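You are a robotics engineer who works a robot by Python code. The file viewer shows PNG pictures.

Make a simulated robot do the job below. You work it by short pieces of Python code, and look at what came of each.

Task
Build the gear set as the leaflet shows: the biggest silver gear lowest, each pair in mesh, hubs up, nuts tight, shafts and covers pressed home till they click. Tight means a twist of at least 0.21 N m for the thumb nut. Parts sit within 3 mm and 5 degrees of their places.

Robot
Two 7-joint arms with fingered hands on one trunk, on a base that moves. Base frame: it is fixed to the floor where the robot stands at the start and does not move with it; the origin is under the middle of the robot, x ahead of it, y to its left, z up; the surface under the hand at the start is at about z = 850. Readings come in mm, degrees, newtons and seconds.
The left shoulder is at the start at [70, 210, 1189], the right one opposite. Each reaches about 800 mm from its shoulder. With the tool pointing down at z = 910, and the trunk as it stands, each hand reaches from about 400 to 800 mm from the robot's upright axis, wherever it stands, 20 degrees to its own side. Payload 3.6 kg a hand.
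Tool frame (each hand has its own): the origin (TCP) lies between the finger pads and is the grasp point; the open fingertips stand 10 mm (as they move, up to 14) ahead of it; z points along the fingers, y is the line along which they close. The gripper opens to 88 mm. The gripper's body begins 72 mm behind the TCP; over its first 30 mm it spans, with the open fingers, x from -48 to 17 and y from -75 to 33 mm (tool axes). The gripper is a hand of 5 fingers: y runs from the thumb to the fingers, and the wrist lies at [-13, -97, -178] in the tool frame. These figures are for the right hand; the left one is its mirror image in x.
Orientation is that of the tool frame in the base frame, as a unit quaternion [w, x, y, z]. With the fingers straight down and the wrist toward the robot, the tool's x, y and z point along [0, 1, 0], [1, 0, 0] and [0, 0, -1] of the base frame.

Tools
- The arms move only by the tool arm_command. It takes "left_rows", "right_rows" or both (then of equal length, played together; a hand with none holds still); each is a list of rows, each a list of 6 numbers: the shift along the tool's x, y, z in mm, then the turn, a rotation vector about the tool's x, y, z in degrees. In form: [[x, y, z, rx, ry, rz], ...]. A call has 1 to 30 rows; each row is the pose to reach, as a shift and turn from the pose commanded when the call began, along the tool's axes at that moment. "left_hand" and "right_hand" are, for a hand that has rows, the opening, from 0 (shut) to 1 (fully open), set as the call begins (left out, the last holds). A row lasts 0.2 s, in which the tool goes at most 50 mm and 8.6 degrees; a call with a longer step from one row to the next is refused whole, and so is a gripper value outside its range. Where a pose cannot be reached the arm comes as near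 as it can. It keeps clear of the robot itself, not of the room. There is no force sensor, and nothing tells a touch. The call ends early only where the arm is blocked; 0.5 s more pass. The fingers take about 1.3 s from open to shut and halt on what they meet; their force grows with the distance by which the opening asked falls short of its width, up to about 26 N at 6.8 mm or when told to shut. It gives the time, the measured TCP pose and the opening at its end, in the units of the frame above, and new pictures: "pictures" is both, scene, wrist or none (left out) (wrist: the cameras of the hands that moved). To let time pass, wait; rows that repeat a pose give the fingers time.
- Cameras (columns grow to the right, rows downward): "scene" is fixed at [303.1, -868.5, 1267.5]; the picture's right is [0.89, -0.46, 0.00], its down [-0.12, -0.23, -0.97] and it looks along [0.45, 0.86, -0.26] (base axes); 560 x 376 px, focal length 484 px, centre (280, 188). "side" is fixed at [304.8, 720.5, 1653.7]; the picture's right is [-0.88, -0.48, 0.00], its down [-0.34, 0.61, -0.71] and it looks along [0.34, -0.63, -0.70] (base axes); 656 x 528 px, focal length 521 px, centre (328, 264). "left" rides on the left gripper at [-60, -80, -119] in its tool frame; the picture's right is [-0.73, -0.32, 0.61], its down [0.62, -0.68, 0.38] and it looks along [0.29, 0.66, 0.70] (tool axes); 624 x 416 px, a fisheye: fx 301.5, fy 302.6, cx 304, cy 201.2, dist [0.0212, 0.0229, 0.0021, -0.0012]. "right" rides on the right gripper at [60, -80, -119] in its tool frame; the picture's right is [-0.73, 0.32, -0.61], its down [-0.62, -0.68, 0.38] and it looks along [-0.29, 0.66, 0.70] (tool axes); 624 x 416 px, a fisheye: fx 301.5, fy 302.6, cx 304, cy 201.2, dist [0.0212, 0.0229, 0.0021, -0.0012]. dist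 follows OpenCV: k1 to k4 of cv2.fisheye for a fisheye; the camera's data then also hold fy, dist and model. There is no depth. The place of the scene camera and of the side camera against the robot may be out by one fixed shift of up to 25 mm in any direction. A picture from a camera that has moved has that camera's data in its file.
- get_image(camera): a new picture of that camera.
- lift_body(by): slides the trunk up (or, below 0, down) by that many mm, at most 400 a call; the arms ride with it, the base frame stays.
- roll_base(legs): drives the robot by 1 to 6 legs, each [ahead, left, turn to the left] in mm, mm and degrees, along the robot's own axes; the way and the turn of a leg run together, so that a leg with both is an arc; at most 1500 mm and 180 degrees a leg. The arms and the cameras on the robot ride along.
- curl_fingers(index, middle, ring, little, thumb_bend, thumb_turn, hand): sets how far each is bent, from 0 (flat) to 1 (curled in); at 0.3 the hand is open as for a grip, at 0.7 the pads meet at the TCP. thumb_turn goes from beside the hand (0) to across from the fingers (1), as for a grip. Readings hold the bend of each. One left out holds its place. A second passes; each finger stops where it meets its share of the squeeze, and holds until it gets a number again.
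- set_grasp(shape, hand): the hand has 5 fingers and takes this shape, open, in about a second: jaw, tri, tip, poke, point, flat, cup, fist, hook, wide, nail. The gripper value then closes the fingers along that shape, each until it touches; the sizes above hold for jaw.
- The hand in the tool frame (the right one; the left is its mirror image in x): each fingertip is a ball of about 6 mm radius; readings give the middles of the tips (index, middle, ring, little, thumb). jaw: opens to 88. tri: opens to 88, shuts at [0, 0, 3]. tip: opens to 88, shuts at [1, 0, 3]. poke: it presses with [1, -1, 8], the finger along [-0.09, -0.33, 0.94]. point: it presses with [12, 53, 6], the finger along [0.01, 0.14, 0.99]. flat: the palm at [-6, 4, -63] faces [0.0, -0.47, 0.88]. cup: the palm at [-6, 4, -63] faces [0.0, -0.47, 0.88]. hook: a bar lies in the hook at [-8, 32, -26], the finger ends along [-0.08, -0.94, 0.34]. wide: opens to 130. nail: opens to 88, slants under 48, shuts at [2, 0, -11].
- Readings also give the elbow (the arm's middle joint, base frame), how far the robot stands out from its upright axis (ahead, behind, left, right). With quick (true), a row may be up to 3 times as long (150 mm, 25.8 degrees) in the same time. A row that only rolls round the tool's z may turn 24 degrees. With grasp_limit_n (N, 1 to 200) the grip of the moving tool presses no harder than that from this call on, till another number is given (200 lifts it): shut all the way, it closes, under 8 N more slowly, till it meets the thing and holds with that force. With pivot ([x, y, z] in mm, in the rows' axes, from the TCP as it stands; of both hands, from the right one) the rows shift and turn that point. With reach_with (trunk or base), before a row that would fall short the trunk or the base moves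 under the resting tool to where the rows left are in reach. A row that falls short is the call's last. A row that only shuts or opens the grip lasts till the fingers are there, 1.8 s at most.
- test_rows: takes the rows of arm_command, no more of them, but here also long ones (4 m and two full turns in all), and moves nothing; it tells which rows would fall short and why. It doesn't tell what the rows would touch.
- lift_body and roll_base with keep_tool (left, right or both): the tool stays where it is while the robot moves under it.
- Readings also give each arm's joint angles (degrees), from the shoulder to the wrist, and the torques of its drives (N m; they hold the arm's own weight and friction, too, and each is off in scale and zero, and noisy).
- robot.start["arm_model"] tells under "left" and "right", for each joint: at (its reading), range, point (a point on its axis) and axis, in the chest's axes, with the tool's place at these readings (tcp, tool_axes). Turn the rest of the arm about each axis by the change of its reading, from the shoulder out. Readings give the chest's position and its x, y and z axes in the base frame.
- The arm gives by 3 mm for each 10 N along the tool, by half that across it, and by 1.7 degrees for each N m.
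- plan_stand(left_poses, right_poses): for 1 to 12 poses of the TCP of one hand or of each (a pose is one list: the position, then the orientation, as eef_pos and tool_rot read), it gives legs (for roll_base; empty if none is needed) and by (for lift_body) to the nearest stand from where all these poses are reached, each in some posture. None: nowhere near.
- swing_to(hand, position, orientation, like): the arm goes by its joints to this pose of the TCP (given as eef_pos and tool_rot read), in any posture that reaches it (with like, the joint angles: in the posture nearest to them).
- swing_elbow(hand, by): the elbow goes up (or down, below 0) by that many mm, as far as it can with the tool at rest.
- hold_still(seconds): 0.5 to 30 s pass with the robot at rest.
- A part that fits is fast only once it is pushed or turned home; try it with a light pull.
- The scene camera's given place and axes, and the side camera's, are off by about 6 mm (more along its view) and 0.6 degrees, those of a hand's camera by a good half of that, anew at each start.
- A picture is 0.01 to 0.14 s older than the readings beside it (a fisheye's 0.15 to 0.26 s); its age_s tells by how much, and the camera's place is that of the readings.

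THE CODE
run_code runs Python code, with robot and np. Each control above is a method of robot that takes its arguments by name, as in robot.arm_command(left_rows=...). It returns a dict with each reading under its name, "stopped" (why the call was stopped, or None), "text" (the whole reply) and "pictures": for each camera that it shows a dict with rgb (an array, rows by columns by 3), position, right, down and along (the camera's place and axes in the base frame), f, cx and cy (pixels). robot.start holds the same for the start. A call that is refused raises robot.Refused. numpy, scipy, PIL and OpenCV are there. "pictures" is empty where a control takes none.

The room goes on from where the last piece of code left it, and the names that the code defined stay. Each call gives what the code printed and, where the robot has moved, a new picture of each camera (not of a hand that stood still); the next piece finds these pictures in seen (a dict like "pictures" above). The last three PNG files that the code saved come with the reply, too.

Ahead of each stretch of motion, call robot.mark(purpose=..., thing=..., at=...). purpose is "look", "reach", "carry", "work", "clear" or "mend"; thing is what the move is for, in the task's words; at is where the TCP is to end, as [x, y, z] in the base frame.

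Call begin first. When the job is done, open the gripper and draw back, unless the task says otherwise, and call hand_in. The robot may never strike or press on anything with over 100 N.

Request:
begin()

```text
The code runs in /workdir/runs/start0.
time: 0.0
left_eef_pos: [463.0, 98.5, 1150.5]
left_tool_rot: [0.0, 0.706, 0.708, 0.0]
left_finger_gap: 87.5
left_shape: jaw
left_bend: [0.3, 0.3, 0.3, 0.3, 0.3, 0.97]
left_fingertips: [[-5.4, 48.5, 1.8], [8.3, 50.0, 3.2], [22.9, 49.7, -0.1], [36.3, 47.7, -15.7], [-0.4, -49.9, 1.9]]
left_joint angles: [124.8, 41.2, -100.4, 122.2, 82.1, -80.9, 81.8]
left_joint torques: [9.99, -2.26, 5.6, -1.85, -0.53, -0.01, 0.04]
left_elbow: [277.0, 392.3, 1327.0]
right_eef_pos: [505.3, -251.7, 1149.4]
right_tool_rot: [-0.002, 0.707, 0.707, 0.0]
right_finger_gap: 87.5
right_shape: jaw
right_bend: [0.3, 0.3, 0.3, 0.3, 0.3, 0.97]
right_fingertips: [[5.1, 49.2, 3.0], [-8.7, 49.3, 2.8], [-22.9, 50.9, 0.5], [-36.0, 47.7, -15.3], [-0.2, -50.2, 0.4]]
right_joint angles: [112.8, 64.3, -90.3, 116.0, -101.4, 80.9, -127.4]
right_joint torques: [9.86, -2.37, 5.65, -1.37, -0.32, -0.26, -0.02]
right_elbow: [214.0, -472.8, 1251.5]
trunk travel left (down, up): [-725.0, 215.0]
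robot x, y, heading: [0.4, 0.7, 0.4]
stands out: [569.0, 267.0, 456.0, 540.0]
chest position: [3.6, -0.5, 1188.9]
chest axes: [[1.0, 0.0, -0.0026], [0.0, 1.0, 0.0005], [0.0026, -0.0005, 1.0]]
at 0 s; pictures: scene, right, left, side
```

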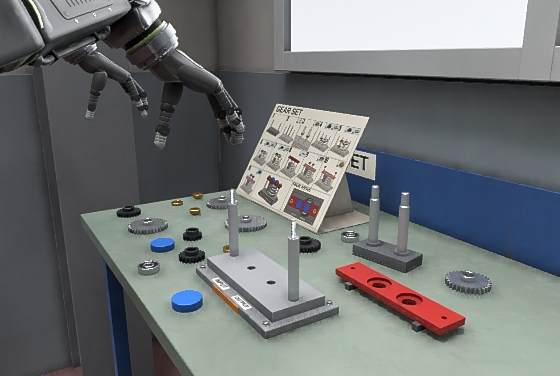

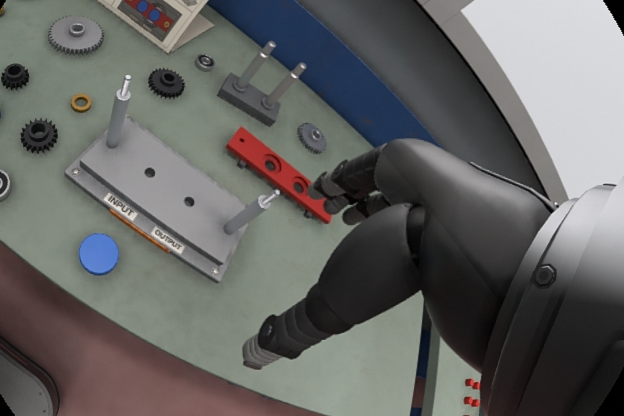

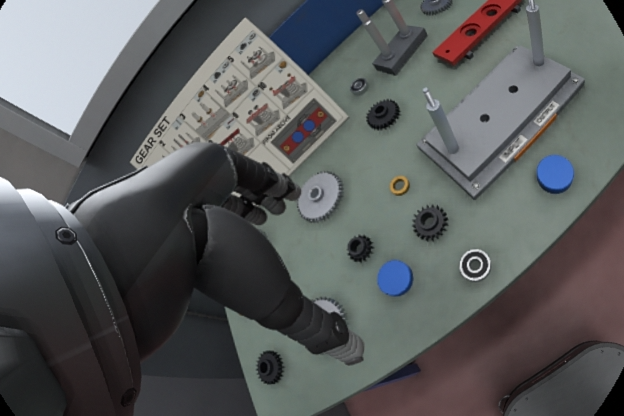

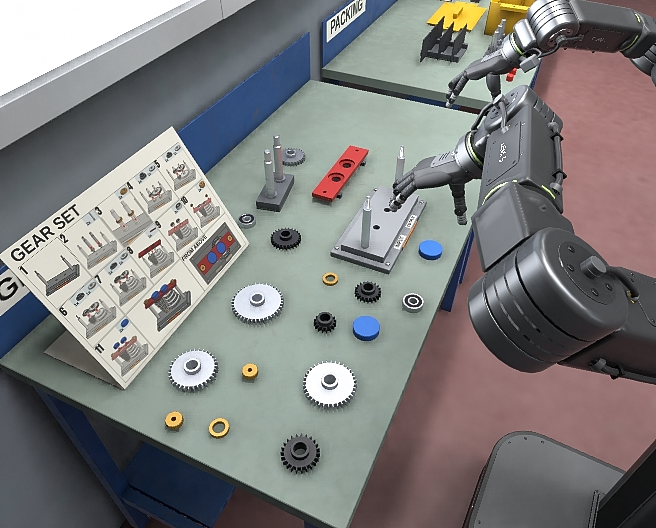

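```python
import numpy as np, cv2, os
from PIL import Image
print(robot.start.keys())
P=robot.start['pictures']
for k,v in P.items():
    print(k,{a:b for a,b in v.items() if a!='rgb'})
def crop(img,x0,y0,x1,y1,s,name):
    im=Image.fromarray(np.asarray(img,dtype=np.uint8)[y0:y1,x0:x1]).resize((int((x1-x0)*s),int((y1-y0)*s)),Image.LANCZOS)
    im.save(name); return im
crop(P['side']['rgb'],0,120,260,400,4,'a.png')
crop(P['scene']['rgb'],230,90,390,240,7,'b.png')
crop(P['left']['rgb'],120,10,360,190,5,'c.png')
print(robot.start['arm_model'])
print(os.getcwd())
```

```text
dict_keys(['stopped', 'text', 'time', 'left_eef_pos', 'left_tool_rot', 'left_finger_gap', 'left_shape', 'left_bend', 'left_fingertips', 'left_joint angles', 'left_joint torques', 'left_elbow', 'right_eef_pos', 'right_tool_rot', 'right_finger_gap', 'right_shape', 'right_bend', 'right_fingertips', 'right_joint angles', 'right_joint torques', 'right_elbow', 'trunk travel left (down, up)', 'robot x, y, heading', 'stands out', 'chest position', 'chest axes', 'pictures', 'arm_model'])
scene {'position': array([ 303.1, -868.5, 1267.5]), 'right': array([ 0.8862, -0.4634,  0.    ]), 'down': array([-0.1198, -0.229 , -0.966 ]), 'along': array([ 0.4476,  0.8561, -0.2584]), 'f': 483.7, 'cx': 280.0, 'cy': 188.0, 'age_s': 0.044}
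right {'position': array([ 425.3, -192.7, 1268.3]), 'right': array([ 0.3242, -0.7267,  0.6057]), 'down': array([-0.6813, -0.6235, -0.3835]), 'along': array([ 0.6563, -0.2884, -0.6972]), 'f': 301.5, 'cx': 304.0, 'cy': 201.2, 'fy': 302.6, 'dist': array([ 0.0212,  0.0229,  0.0021, -0.0012]), 'model': 'fisheye', 'age_s': 0.217}
left {'position': array([ 384.3,   37.2, 1269.8]), 'right': array([-0.3218, -0.7264, -0.6073]), 'down': array([-0.6825,  0.6225, -0.3829]), 'along': array([ 0.6562,  0.2913, -0.6961]), 'f': 301.5, 'cx': 304.0, 'cy': 201.2, 'fy': 302.6, 'dist': array([ 0.0212,  0.0229,  0.0021, -0.0012]), 'model': 'fisheye', 'age_s': 0.217}
side {'position': array([ 304.8,  720.5, 1653.7]), 'right': array([-0.8761, -0.4822,  0.    ]), 'down': array([-0.3375,  0.6132, -0.7142]), 'along': array([ 0.3444, -0.6257, -0.6999]), 'f': 521.2, 'cx': 328.0, 'cy': 264.0, 'age_s': 0.024}
{'left': {'at': [124.82, 41.23, -100.4, 122.2, 82.14, -80.93, 81.8], 'range': [[-66.0, 170.0], [-23.0, 147.0], [-147.0, 147.0], [2.0, 144.0], [-164.0, 164.0], [-81.0, 81.0], [-172.0, 172.0]], 'point': [[67.0, 143.0, 0.2], [67.0, 210.9, 0.2], [123.7, 271.6, 39.8], [274.5, 391.7, 138.8], [319.0, 305.4, 149.2], [360.3, 111.9, 141.3], [393.6, 111.9, 97.5]], 'axis': [[0.0, -1.0, 0.0005], [-0.5731, 0.0004, 0.8195], [-0.6163, -0.6593, -0.4307], [0.4662, 0.1353, -0.8743], [-0.2087, 0.9772, 0.04], [-0.7879, -0.1438, -0.5988], [-0.605, -0.0005, 0.7962]], 'slides': [False, False, False, False, False, False, False], 'tcp': [457.9, 99.3, -36.1], 'tool_axes': [[-0.0012, 1.0, -0.0003], [1.0, 0.0012, 0.004], [0.004, -0.0003, -1.0]]}, 'right': {'at': [112.84, 64.35, -90.29, 116.02, -101.37, 80.92, -127.43], 'range': [[-66.0, 170.0], [-23.0, 147.0], [-147.0, 147.0], [2.0, 144.0], [-164.0, 164.0], [-81.0, 81.0], [-172.0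, 172.0]], 'point': [[67.0, -141.7, 0.4], [67.0, -209.7, 0.4], [103.6, -292.6, 16.0], [213.4, -473.6, 62.5], [287.8, -418.5, 93.6], [401.3, -263.1, 140.6], [434.5, -263.1, 96.8]], 'axis': [[0.0, -1.0, 0.0005], [0.3906, -0.0005, -0.9206], [0.3985, -0.9014, 0.1695], [-0.3864, 0.0027, 0.9223], [0.5727, 0.7845, 0.2376], [-0.6326, 0.6074, -0.4805], [0.6051, 0.0005, -0.7961]], 'slides': [False, False, False, False, False, False, False], 'tcp': [498.9, -250.5, -36.8], 'tool_axes': [[-0.0007, 1.0, 0.0001], [1.0, 0.0007, 0.0041], [0.0041, 0.0001, -1.0]]}}
/workdir/runs/start0
at 0 s; pictures: a.png, b.png, c.png
```

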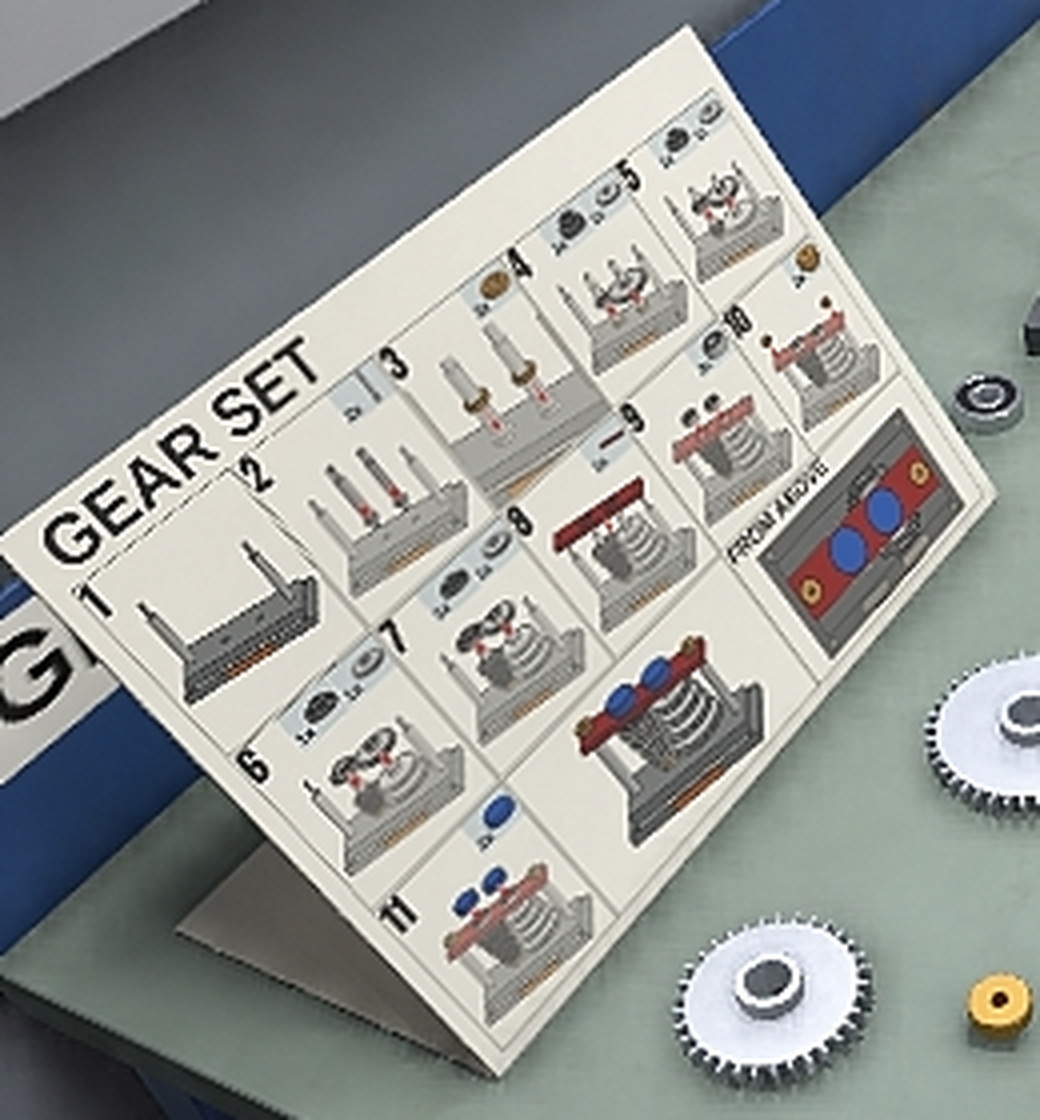

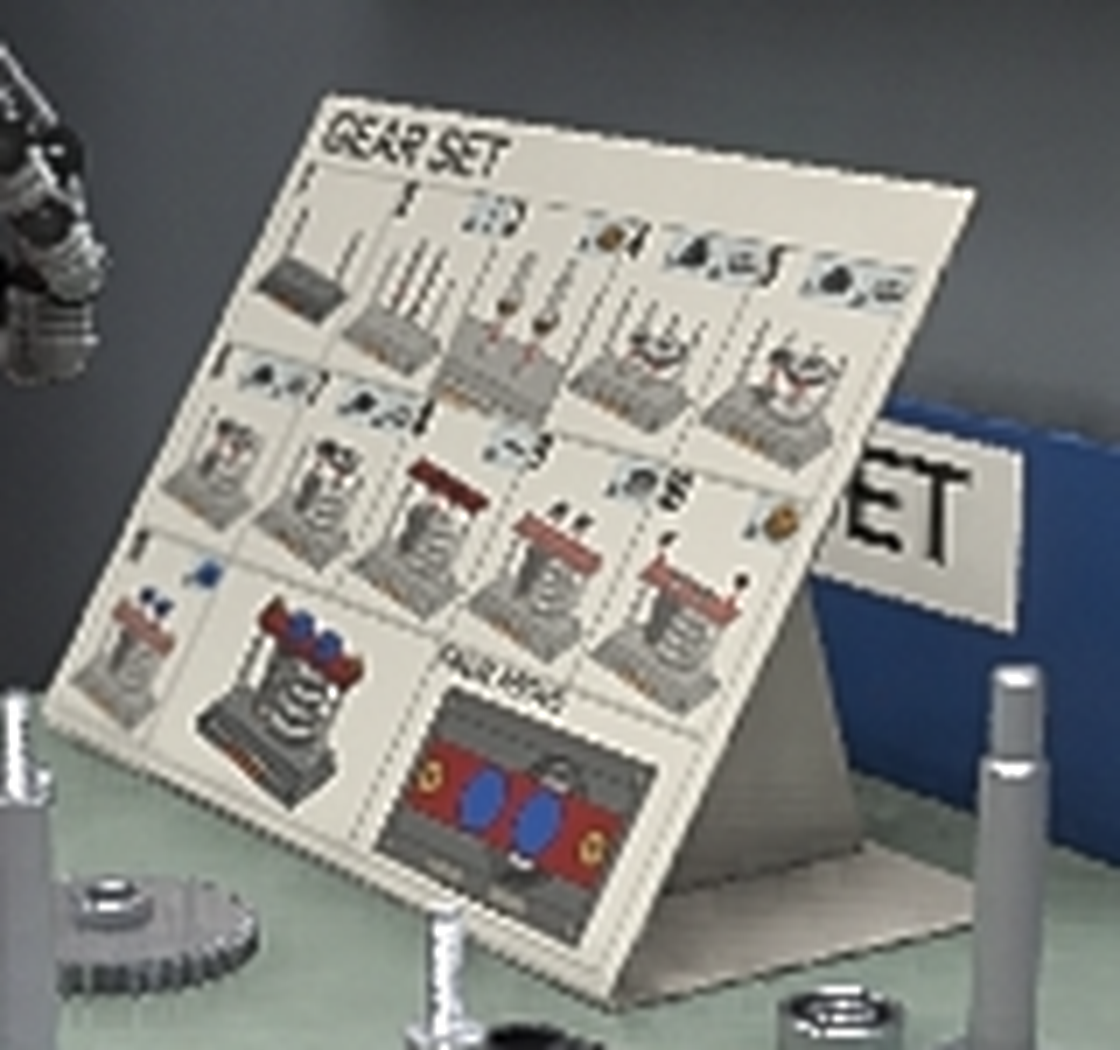

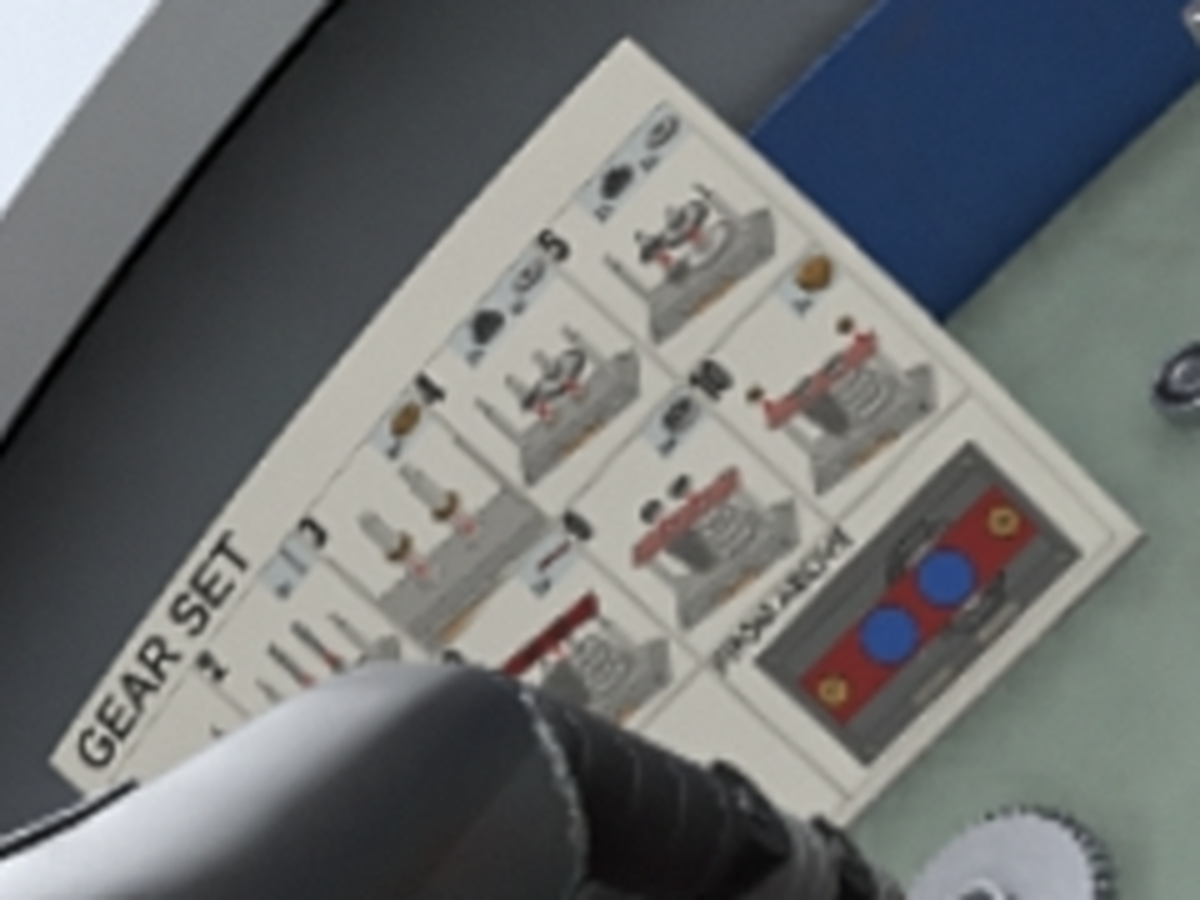

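```python
def avg(cam,n=6):
    ims=[];d=None
    for i in range(n):
        r=robot.get_image(camera=cam)
        d=r['pictures'][cam]; ims.append(d['rgb'].astype(float))
    d=dict(d); d['rgb']=np.clip(np.mean(ims,0),0,255).astype(np.uint8); d['std']=np.std(ims,0).mean()
    return d
S0={c:avg(c) for c in ['side','scene','left','right']}
print({c:S0[c]['std'] for c in S0})
src=np.float32([[0-3,256],[172,126],[249,243],[125,389]])
src=np.float32([[-1.5,255.5],[171.7,126],[249.3,243.5],[124.5,389.5]])
W,H=1600,1130
M=cv2.getPerspectiveTransform(src,np.float32([[0,0],[W,0],[W,H],[0,H]]))
im=cv2.warpPerspective(S0['side']['rgb'],M,(W,H),flags=cv2.INTER_LANCZOS4)
Image.fromarray(im).save('a.png')
crop(S0['side']['rgb'],140,120,470,490,3.5,'b.png')
crop(S0['scene']['rgb'],100,170,520,350,3.5,'c.png')
```

```text
{'side': np.float64(0.6541808266374193), 'scene': np.float64(0.6758401452652351), 'left': np.float64(3.7361759618922084), 'right': np.float64(4.484151660331694)}
at 0 s; pictures: a.png, b.png, c.png
```

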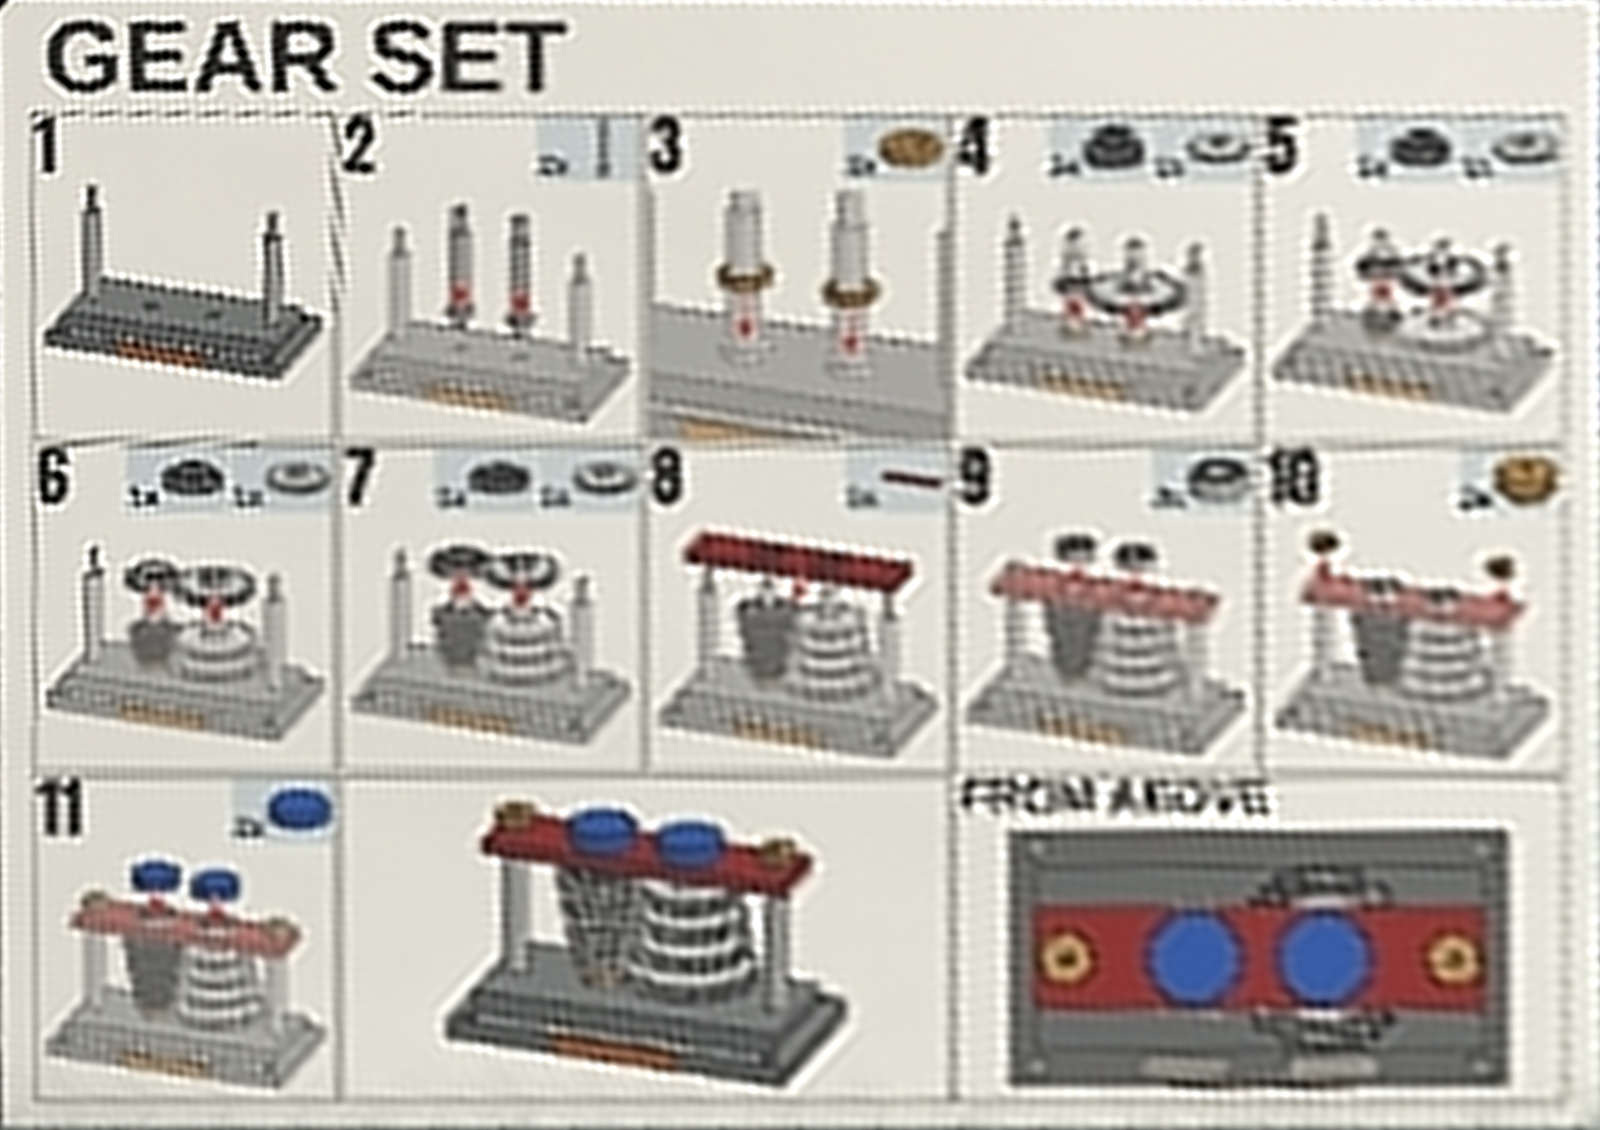

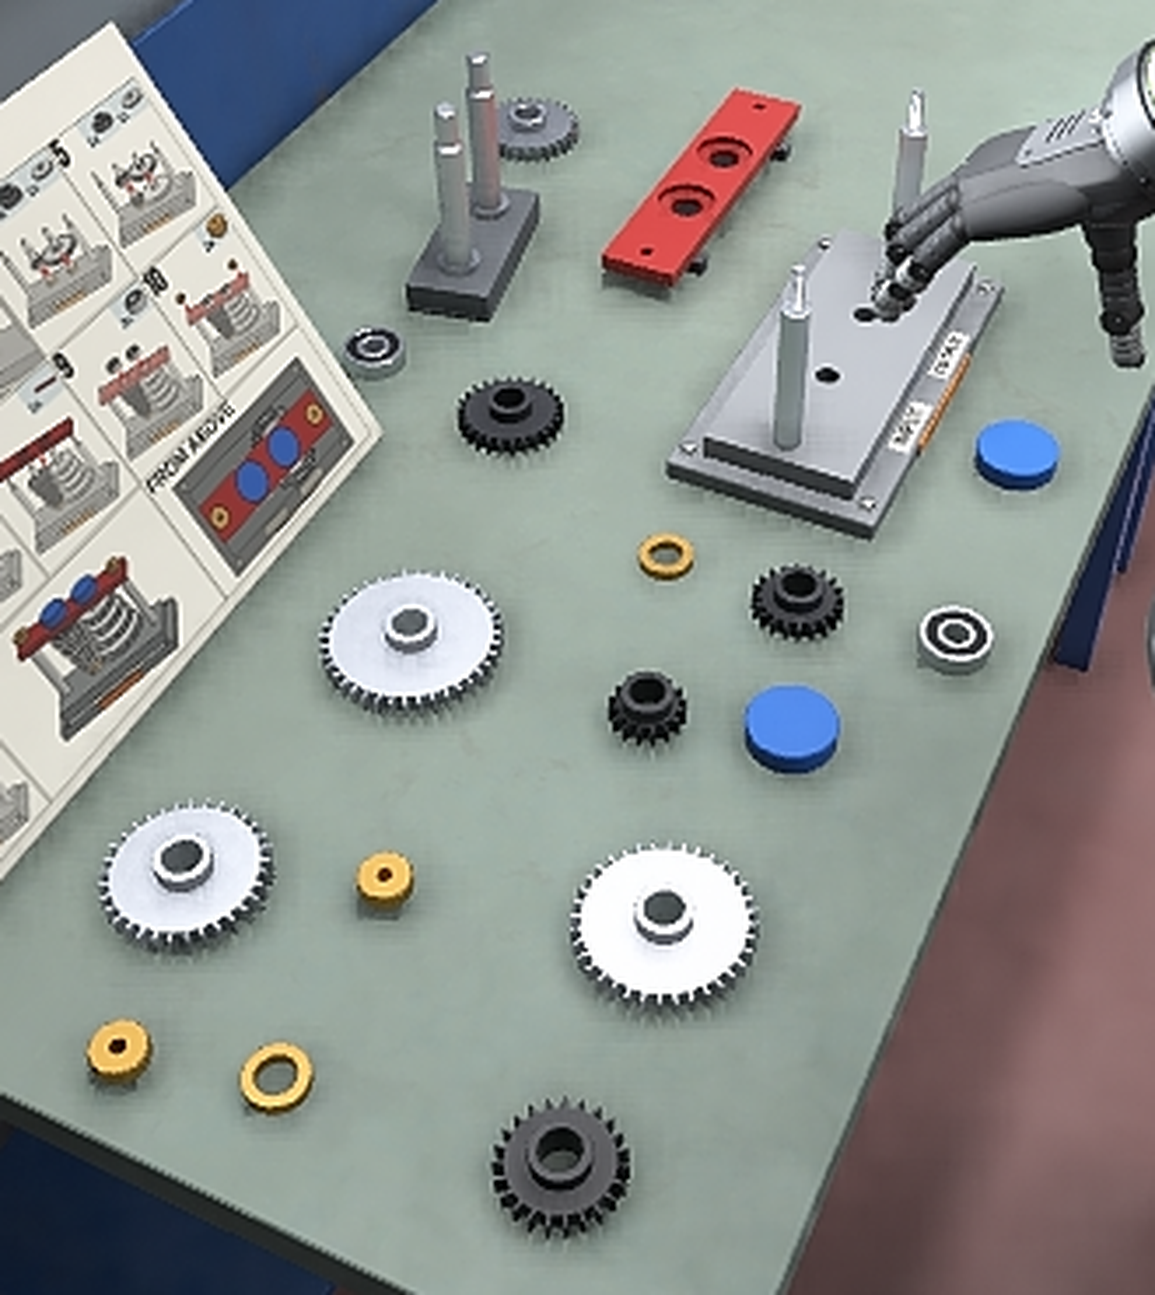

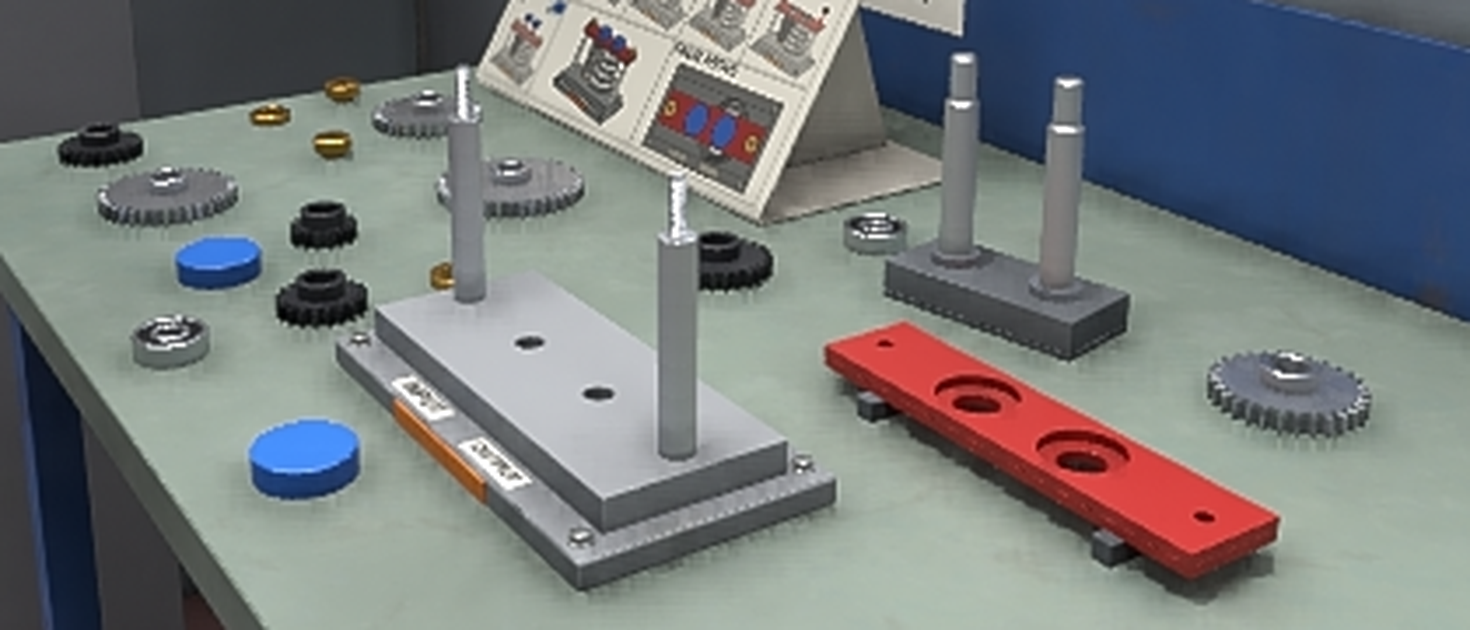

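```python
lib = r'''
import numpy as np, cv2
from PIL import Image, ImageDraw
from scipy.spatial.transform import Rotation as Rot
def Rcam(c): 
    R=np.array([c['right'],c['down'],c['along']],float).T
    u,s,vt=np.linalg.svd(R); return u@vt
def proj(c,X):
    X=np.asarray(X,float); sh=X.shape[:-1]; X=X.reshape(-1,3)
    p=(X-c['position'])@Rcam(c)
    fy=c.get('fy',c['f'])
    if c.get('model')=='fisheye':
        r=np.hypot(p[:,0],p[:,1])+1e-12; th=np.arctan2(r,p[:,2]); k=c['dist']
        td=th*(1+k[0]*th**2+k[1]*th**4+k[2]*th**6+k[3]*th**8)
        u=c['f']*td*p[:,0]/r+c['cx']; v=fy*td*p[:,1]/r+c['cy']
    else:
        u=c['f']*p[:,0]/p[:,2]+c['cx']; v=fy*p[:,1]/p[:,2]+c['cy']
    return np.stack([u,v],-1).reshape(sh+(2,))
def ray(c,uv):
    uv=np.asarray(uv,float); sh=uv.shape[:-1]; uv=uv.reshape(-1,2)
    fy=c.get('fy',c['f'])
    x=(uv[:,0]-c['cx'])/c['f']; y=(uv[:,1]-c['cy'])/fy
    if c.get('model')=='fisheye':
        td=np.hypot(x,y)+1e-12; th=td.copy(); k=c['dist']
        for i in range(12):
            f=th*(1+k[0]*th**2+k[1]*th**4+k[2]*th**6+k[3]*th**8)-td
            th-=f/(1+3*k[0]*th**2+5*k[1]*th**4+7*k[2]*th**6+9*k[3]*th**8)
        d=np.stack([np.sin(th)*x/td,np.sin(th)*y/td,np.cos(th)],-1)
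    else:
        d=np.stack([x,y,np.ones_like(x)],-1); d/=np.linalg.norm(d,axis=1)[:,None]
    return (d@Rcam(c).T).reshape(sh+(3,))
def hit(c,uv,z):
    d=ray(c,uv); t=(z-c['position'][2])/d[...,2]
    return c['position']+d*t[...,None]
def topdown(c,x0,x1,y0,y1,z,s):
    # picture: up = +x, left = +y
    ys=np.arange(y1,y0,-1/s); xs=np.arange(x1,x0,-1/s)
    Y,X=np.meshgrid(ys,xs); uv=proj(c,np.stack([X,Y,np.full_like(X,z)],-1)).astype(np.float32)
    return cv2.remap(np.ascontiguousarray(c['rgb']),uv[...,0],uv[...,1],cv2.INTER_CUBIC)
def grid(im,x0,x1,y0,y1,s,step=50):
    im=Image.fromarray(im); d=ImageDraw.Draw(im)
    for x in np.arange(np.ceil(x0/step)*step,x1,step):
        d.line([(0,(x1-x)*s),(im.width,(x1-x)*s)],fill=(255,255,0),width=1); d.text((2,(x1-x)*s),str(int(x)),fill=(255,0,0))
    for y in np.arange(np.ceil(y0/step)*step,y1,step):
        d.line([((y1-y)*s,0),((y1-y)*s,im.height)],fill=(255,255,0),width=1); d.text(((y1-y)*s,2),str(int(y)),fill=(255,0,0))
    return im
def Rq(q): return Rot.from_quat([q[1],q[2],q[3],q[0]]).as_matrix()
def qR(R):
    q=Rot.from_matrix(R).as_quat(); return [float(q[3]),float(q[0]),float(q[1]),float(q[2])]
def zoom(c,x0,y0,x1,y1,s,pts=None,lines=None,ticks=True,gain=1.0,gamma=1.0):
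    img=c['rgb'] if isinstance(c,dict) else c
    # output pixel (i+.5)/s + x0 -.5  = source pixel coordinate (centres at integers)
    W=int((x1-x0)*s);H=int((y1-y0)*s)
    U,V=np.meshgrid((np.arange(W)+.5)/s+x0-.5,(np.arange(H)+.5)/s+y0-.5)
    o=cv2.remap(np.ascontiguousarray(img),U.astype(np.float32),V.astype(np.float32),cv2.INTER_CUBIC)
    if gain!=1 or gamma!=1: o=np.clip(255*(o/255.)**gamma*gain,0,255).astype(np.uint8)
    im=Image.fromarray(o); d=ImageDraw.Draw(im)
    T=lambda p:((p[0]-x0+.5)*s,(p[1]-y0+.5)*s)
    if ticks:
        st=10 if (x1-x0)<200 else 20 if (x1-x0)<400 else 50
        for x in range(int(np.ceil(x0/st)*st),int(x1),st):
            X=T((x,0))[0]; d.line([(X,0),(X,8)],fill=(255,255,0)); d.text((X+2,8),str(x),fill=(255,255,0))
        for y in range(int(np.ceil(y0/st)*st),int(y1),st):
            Y=T((0,y))[1]; d.line([(0,Y),(8,Y)],fill=(255,255,0)); d.text((10,Y-5),str(y),fill=(255,255,0))
    if pts is not None:
        for p in pts:
            X,Y=T(p); d.line([(X-4,Y),(X+4,Y)],fill=(255,0,255)); d.line([(X,Y-4),(X,Y+4)],fill=(255,0,255))
    if lines is not None:
        for L in lines:
            col=(255,0,255)
            if isinstance(L,tuple): L,col=L
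            d.line([T(p) for p in L],fill=col,width=1)
    return im
def tile(ims,n):
    w=max(i.width for i in ims);h=max(i.height for i in ims)
    o=Image.new('RGB',(w*min(n,len(ims)),h*((len(ims)+n-1)//n)))
    for k,i in enumerate(ims): o.paste(i,((k%n)*w,(k//n)*h))
    return o
def circ(C,r,n=48,R=None):
    a=np.linspace(0,2*np.pi,n+1); P=np.stack([r*np.cos(a),r*np.sin(a),0*a],-1)
    if R is not None: P=P@R.T
    return np.asarray(C,float)+P
'''
open('lib.py','w').write(lib); exec(lib)
x0,x1,y0,y1=380,860,-450,450
grid(topdown(S0['side'],x0,x1,y0,y1,858,1.8),x0,x1,y0,y1,1.8).save('a.png')
grid(topdown(S0['left'],x0,x1,y0,y1,858,1.8),x0,x1,y0,y1,1.8).save('b.png')
grid(topdown(S0['right'],x0,x1,y0,y1,858,1.8),x0,x1,y0,y1,1.8).save('c.png')
```

```text
at 0 s; pictures: a.png, b.png, c.png
```

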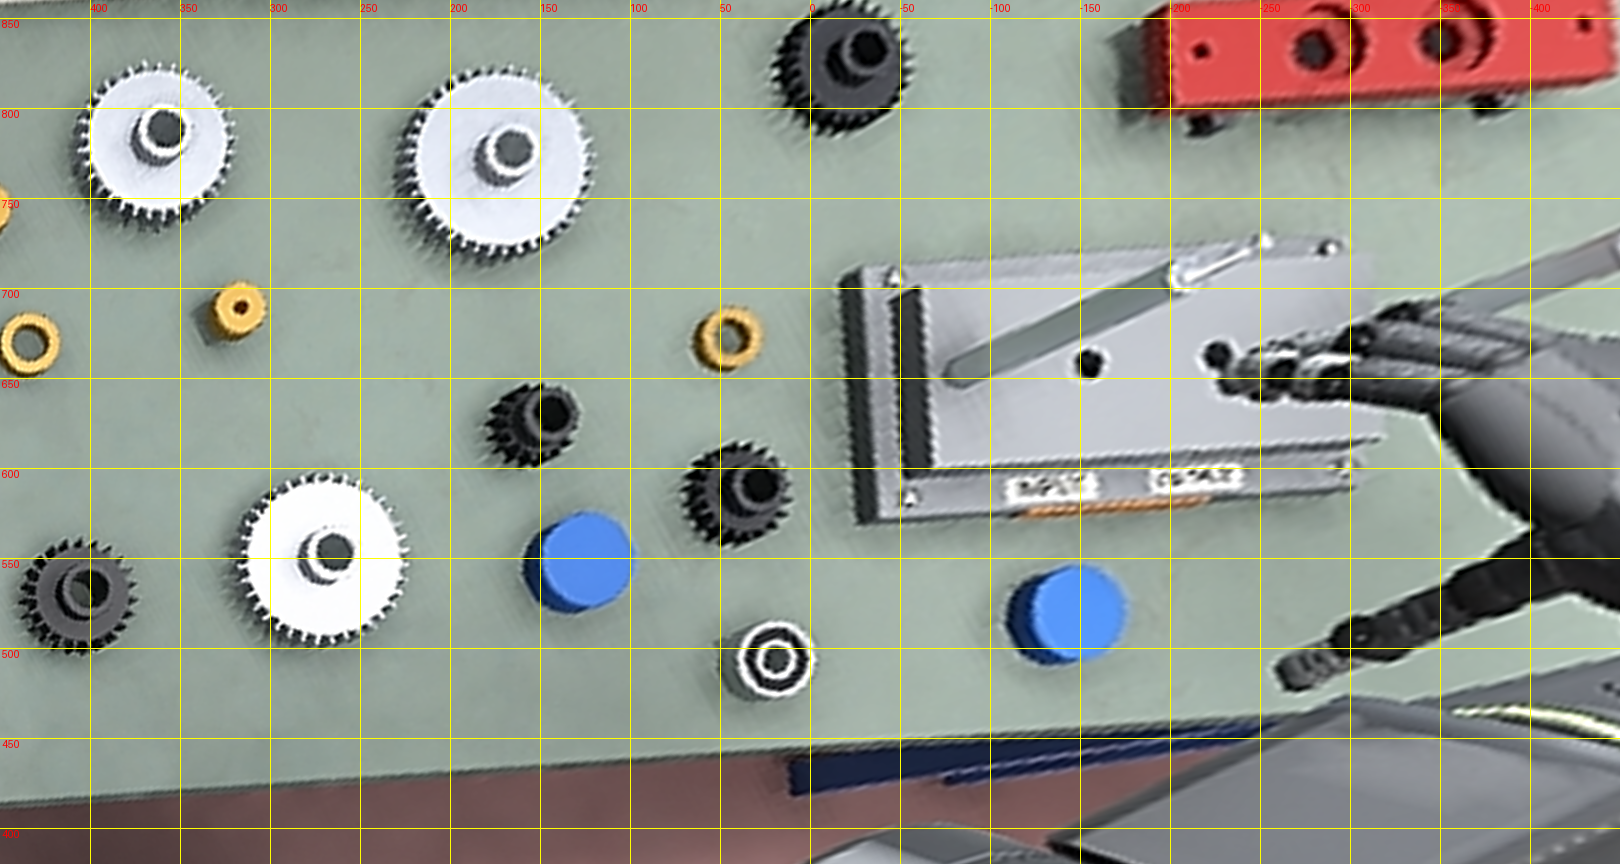

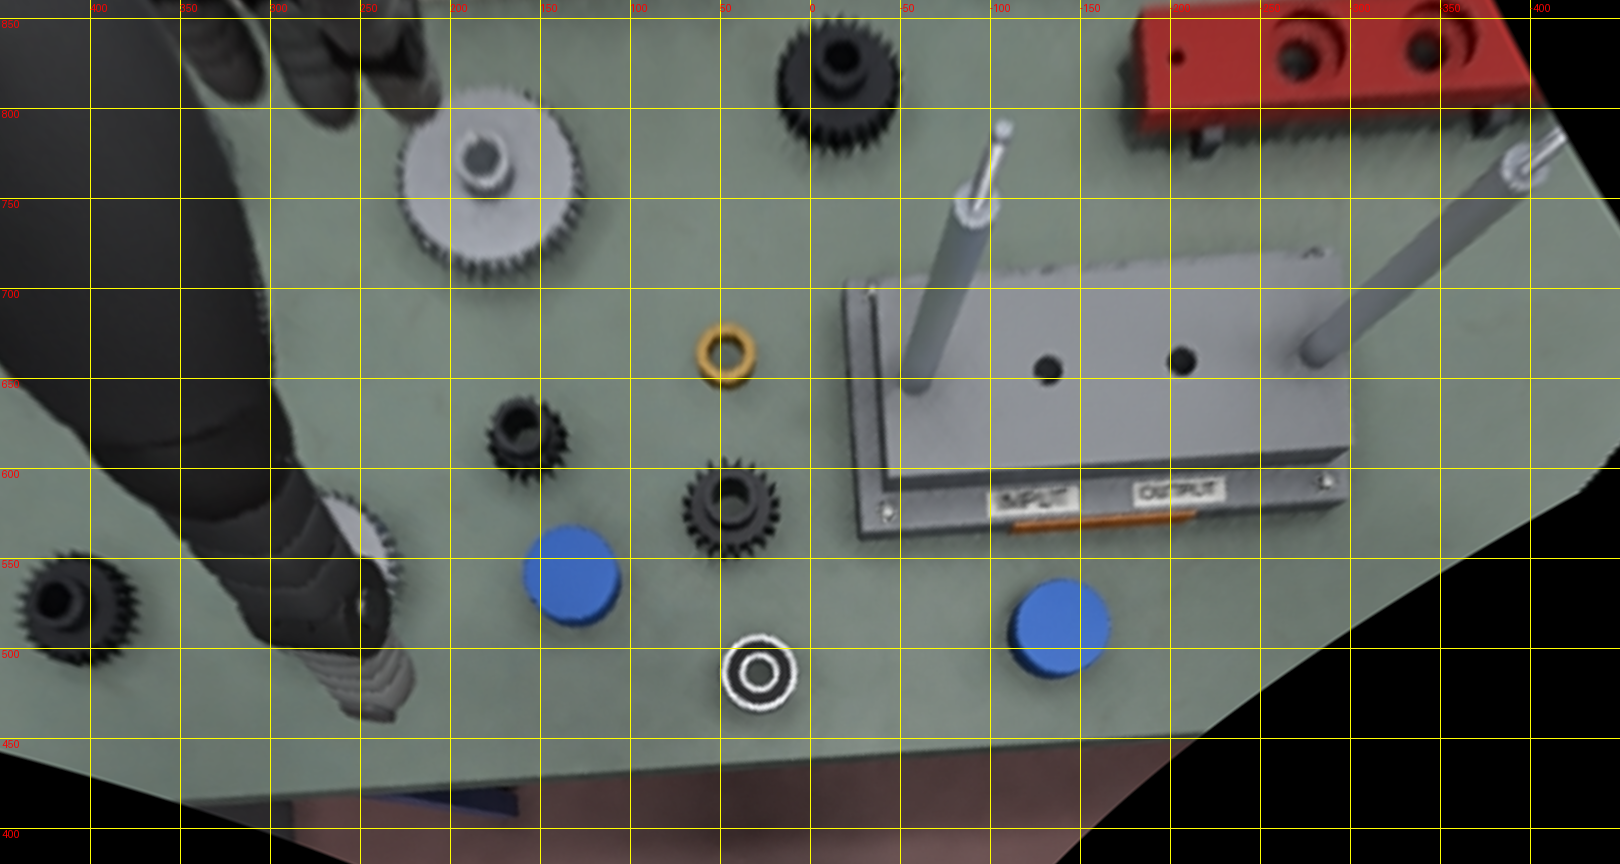

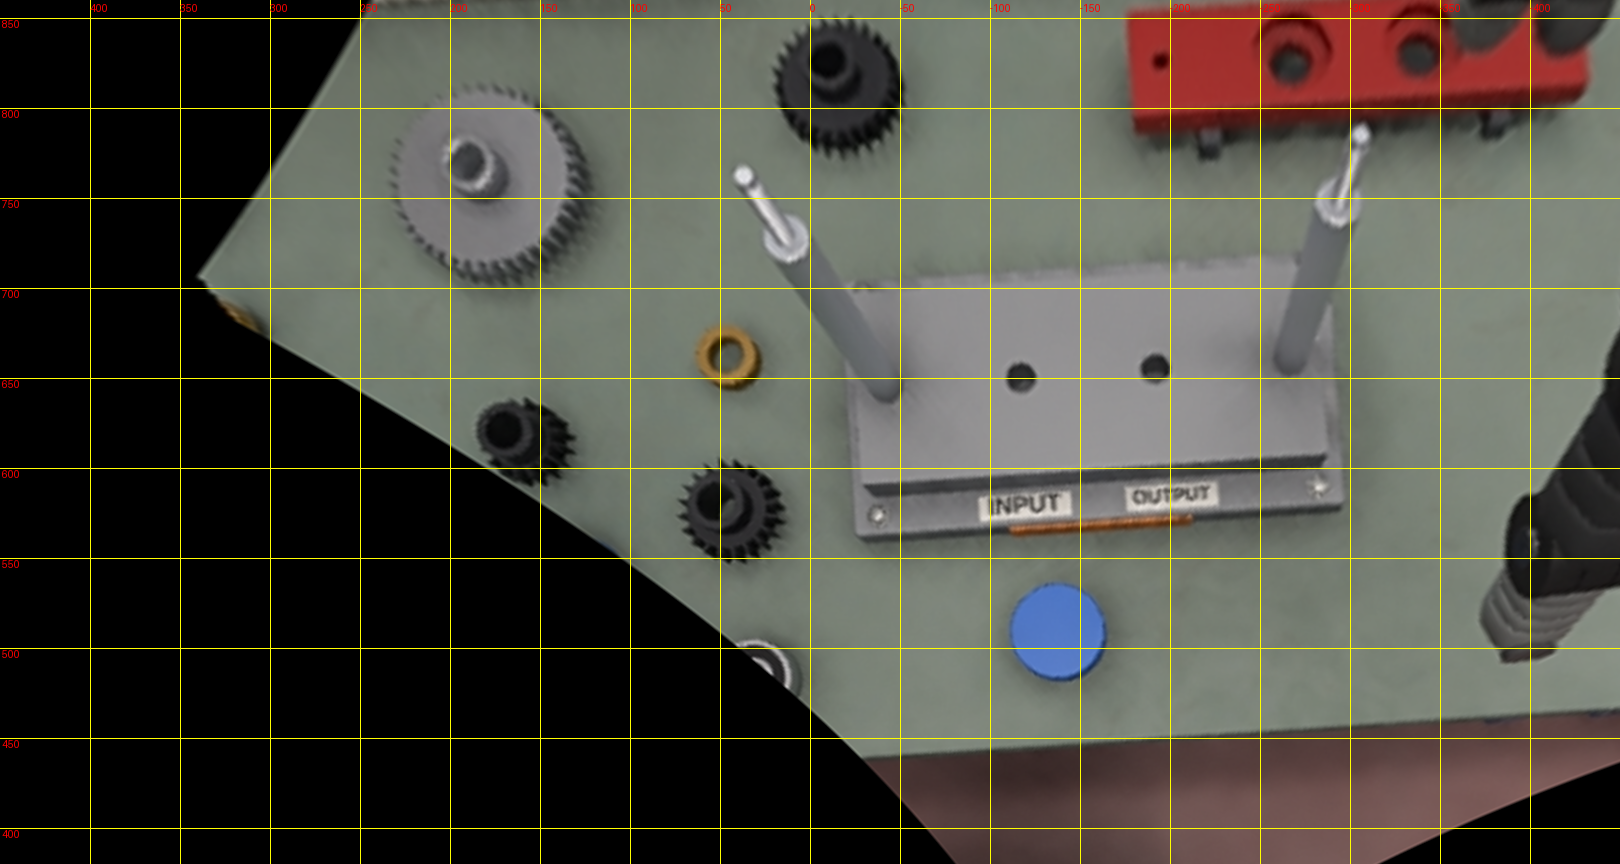

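```python
zoom(S0['right'],0,0,180,160,8).save('a.png')
zoom(S0['right'],50,140,290,300,6).save('b.png')
zoom(S0['right'],140,20,350,230,6).save('c.png')
```

```text
at 0 s; pictures: a.png, b.png, c.png
```

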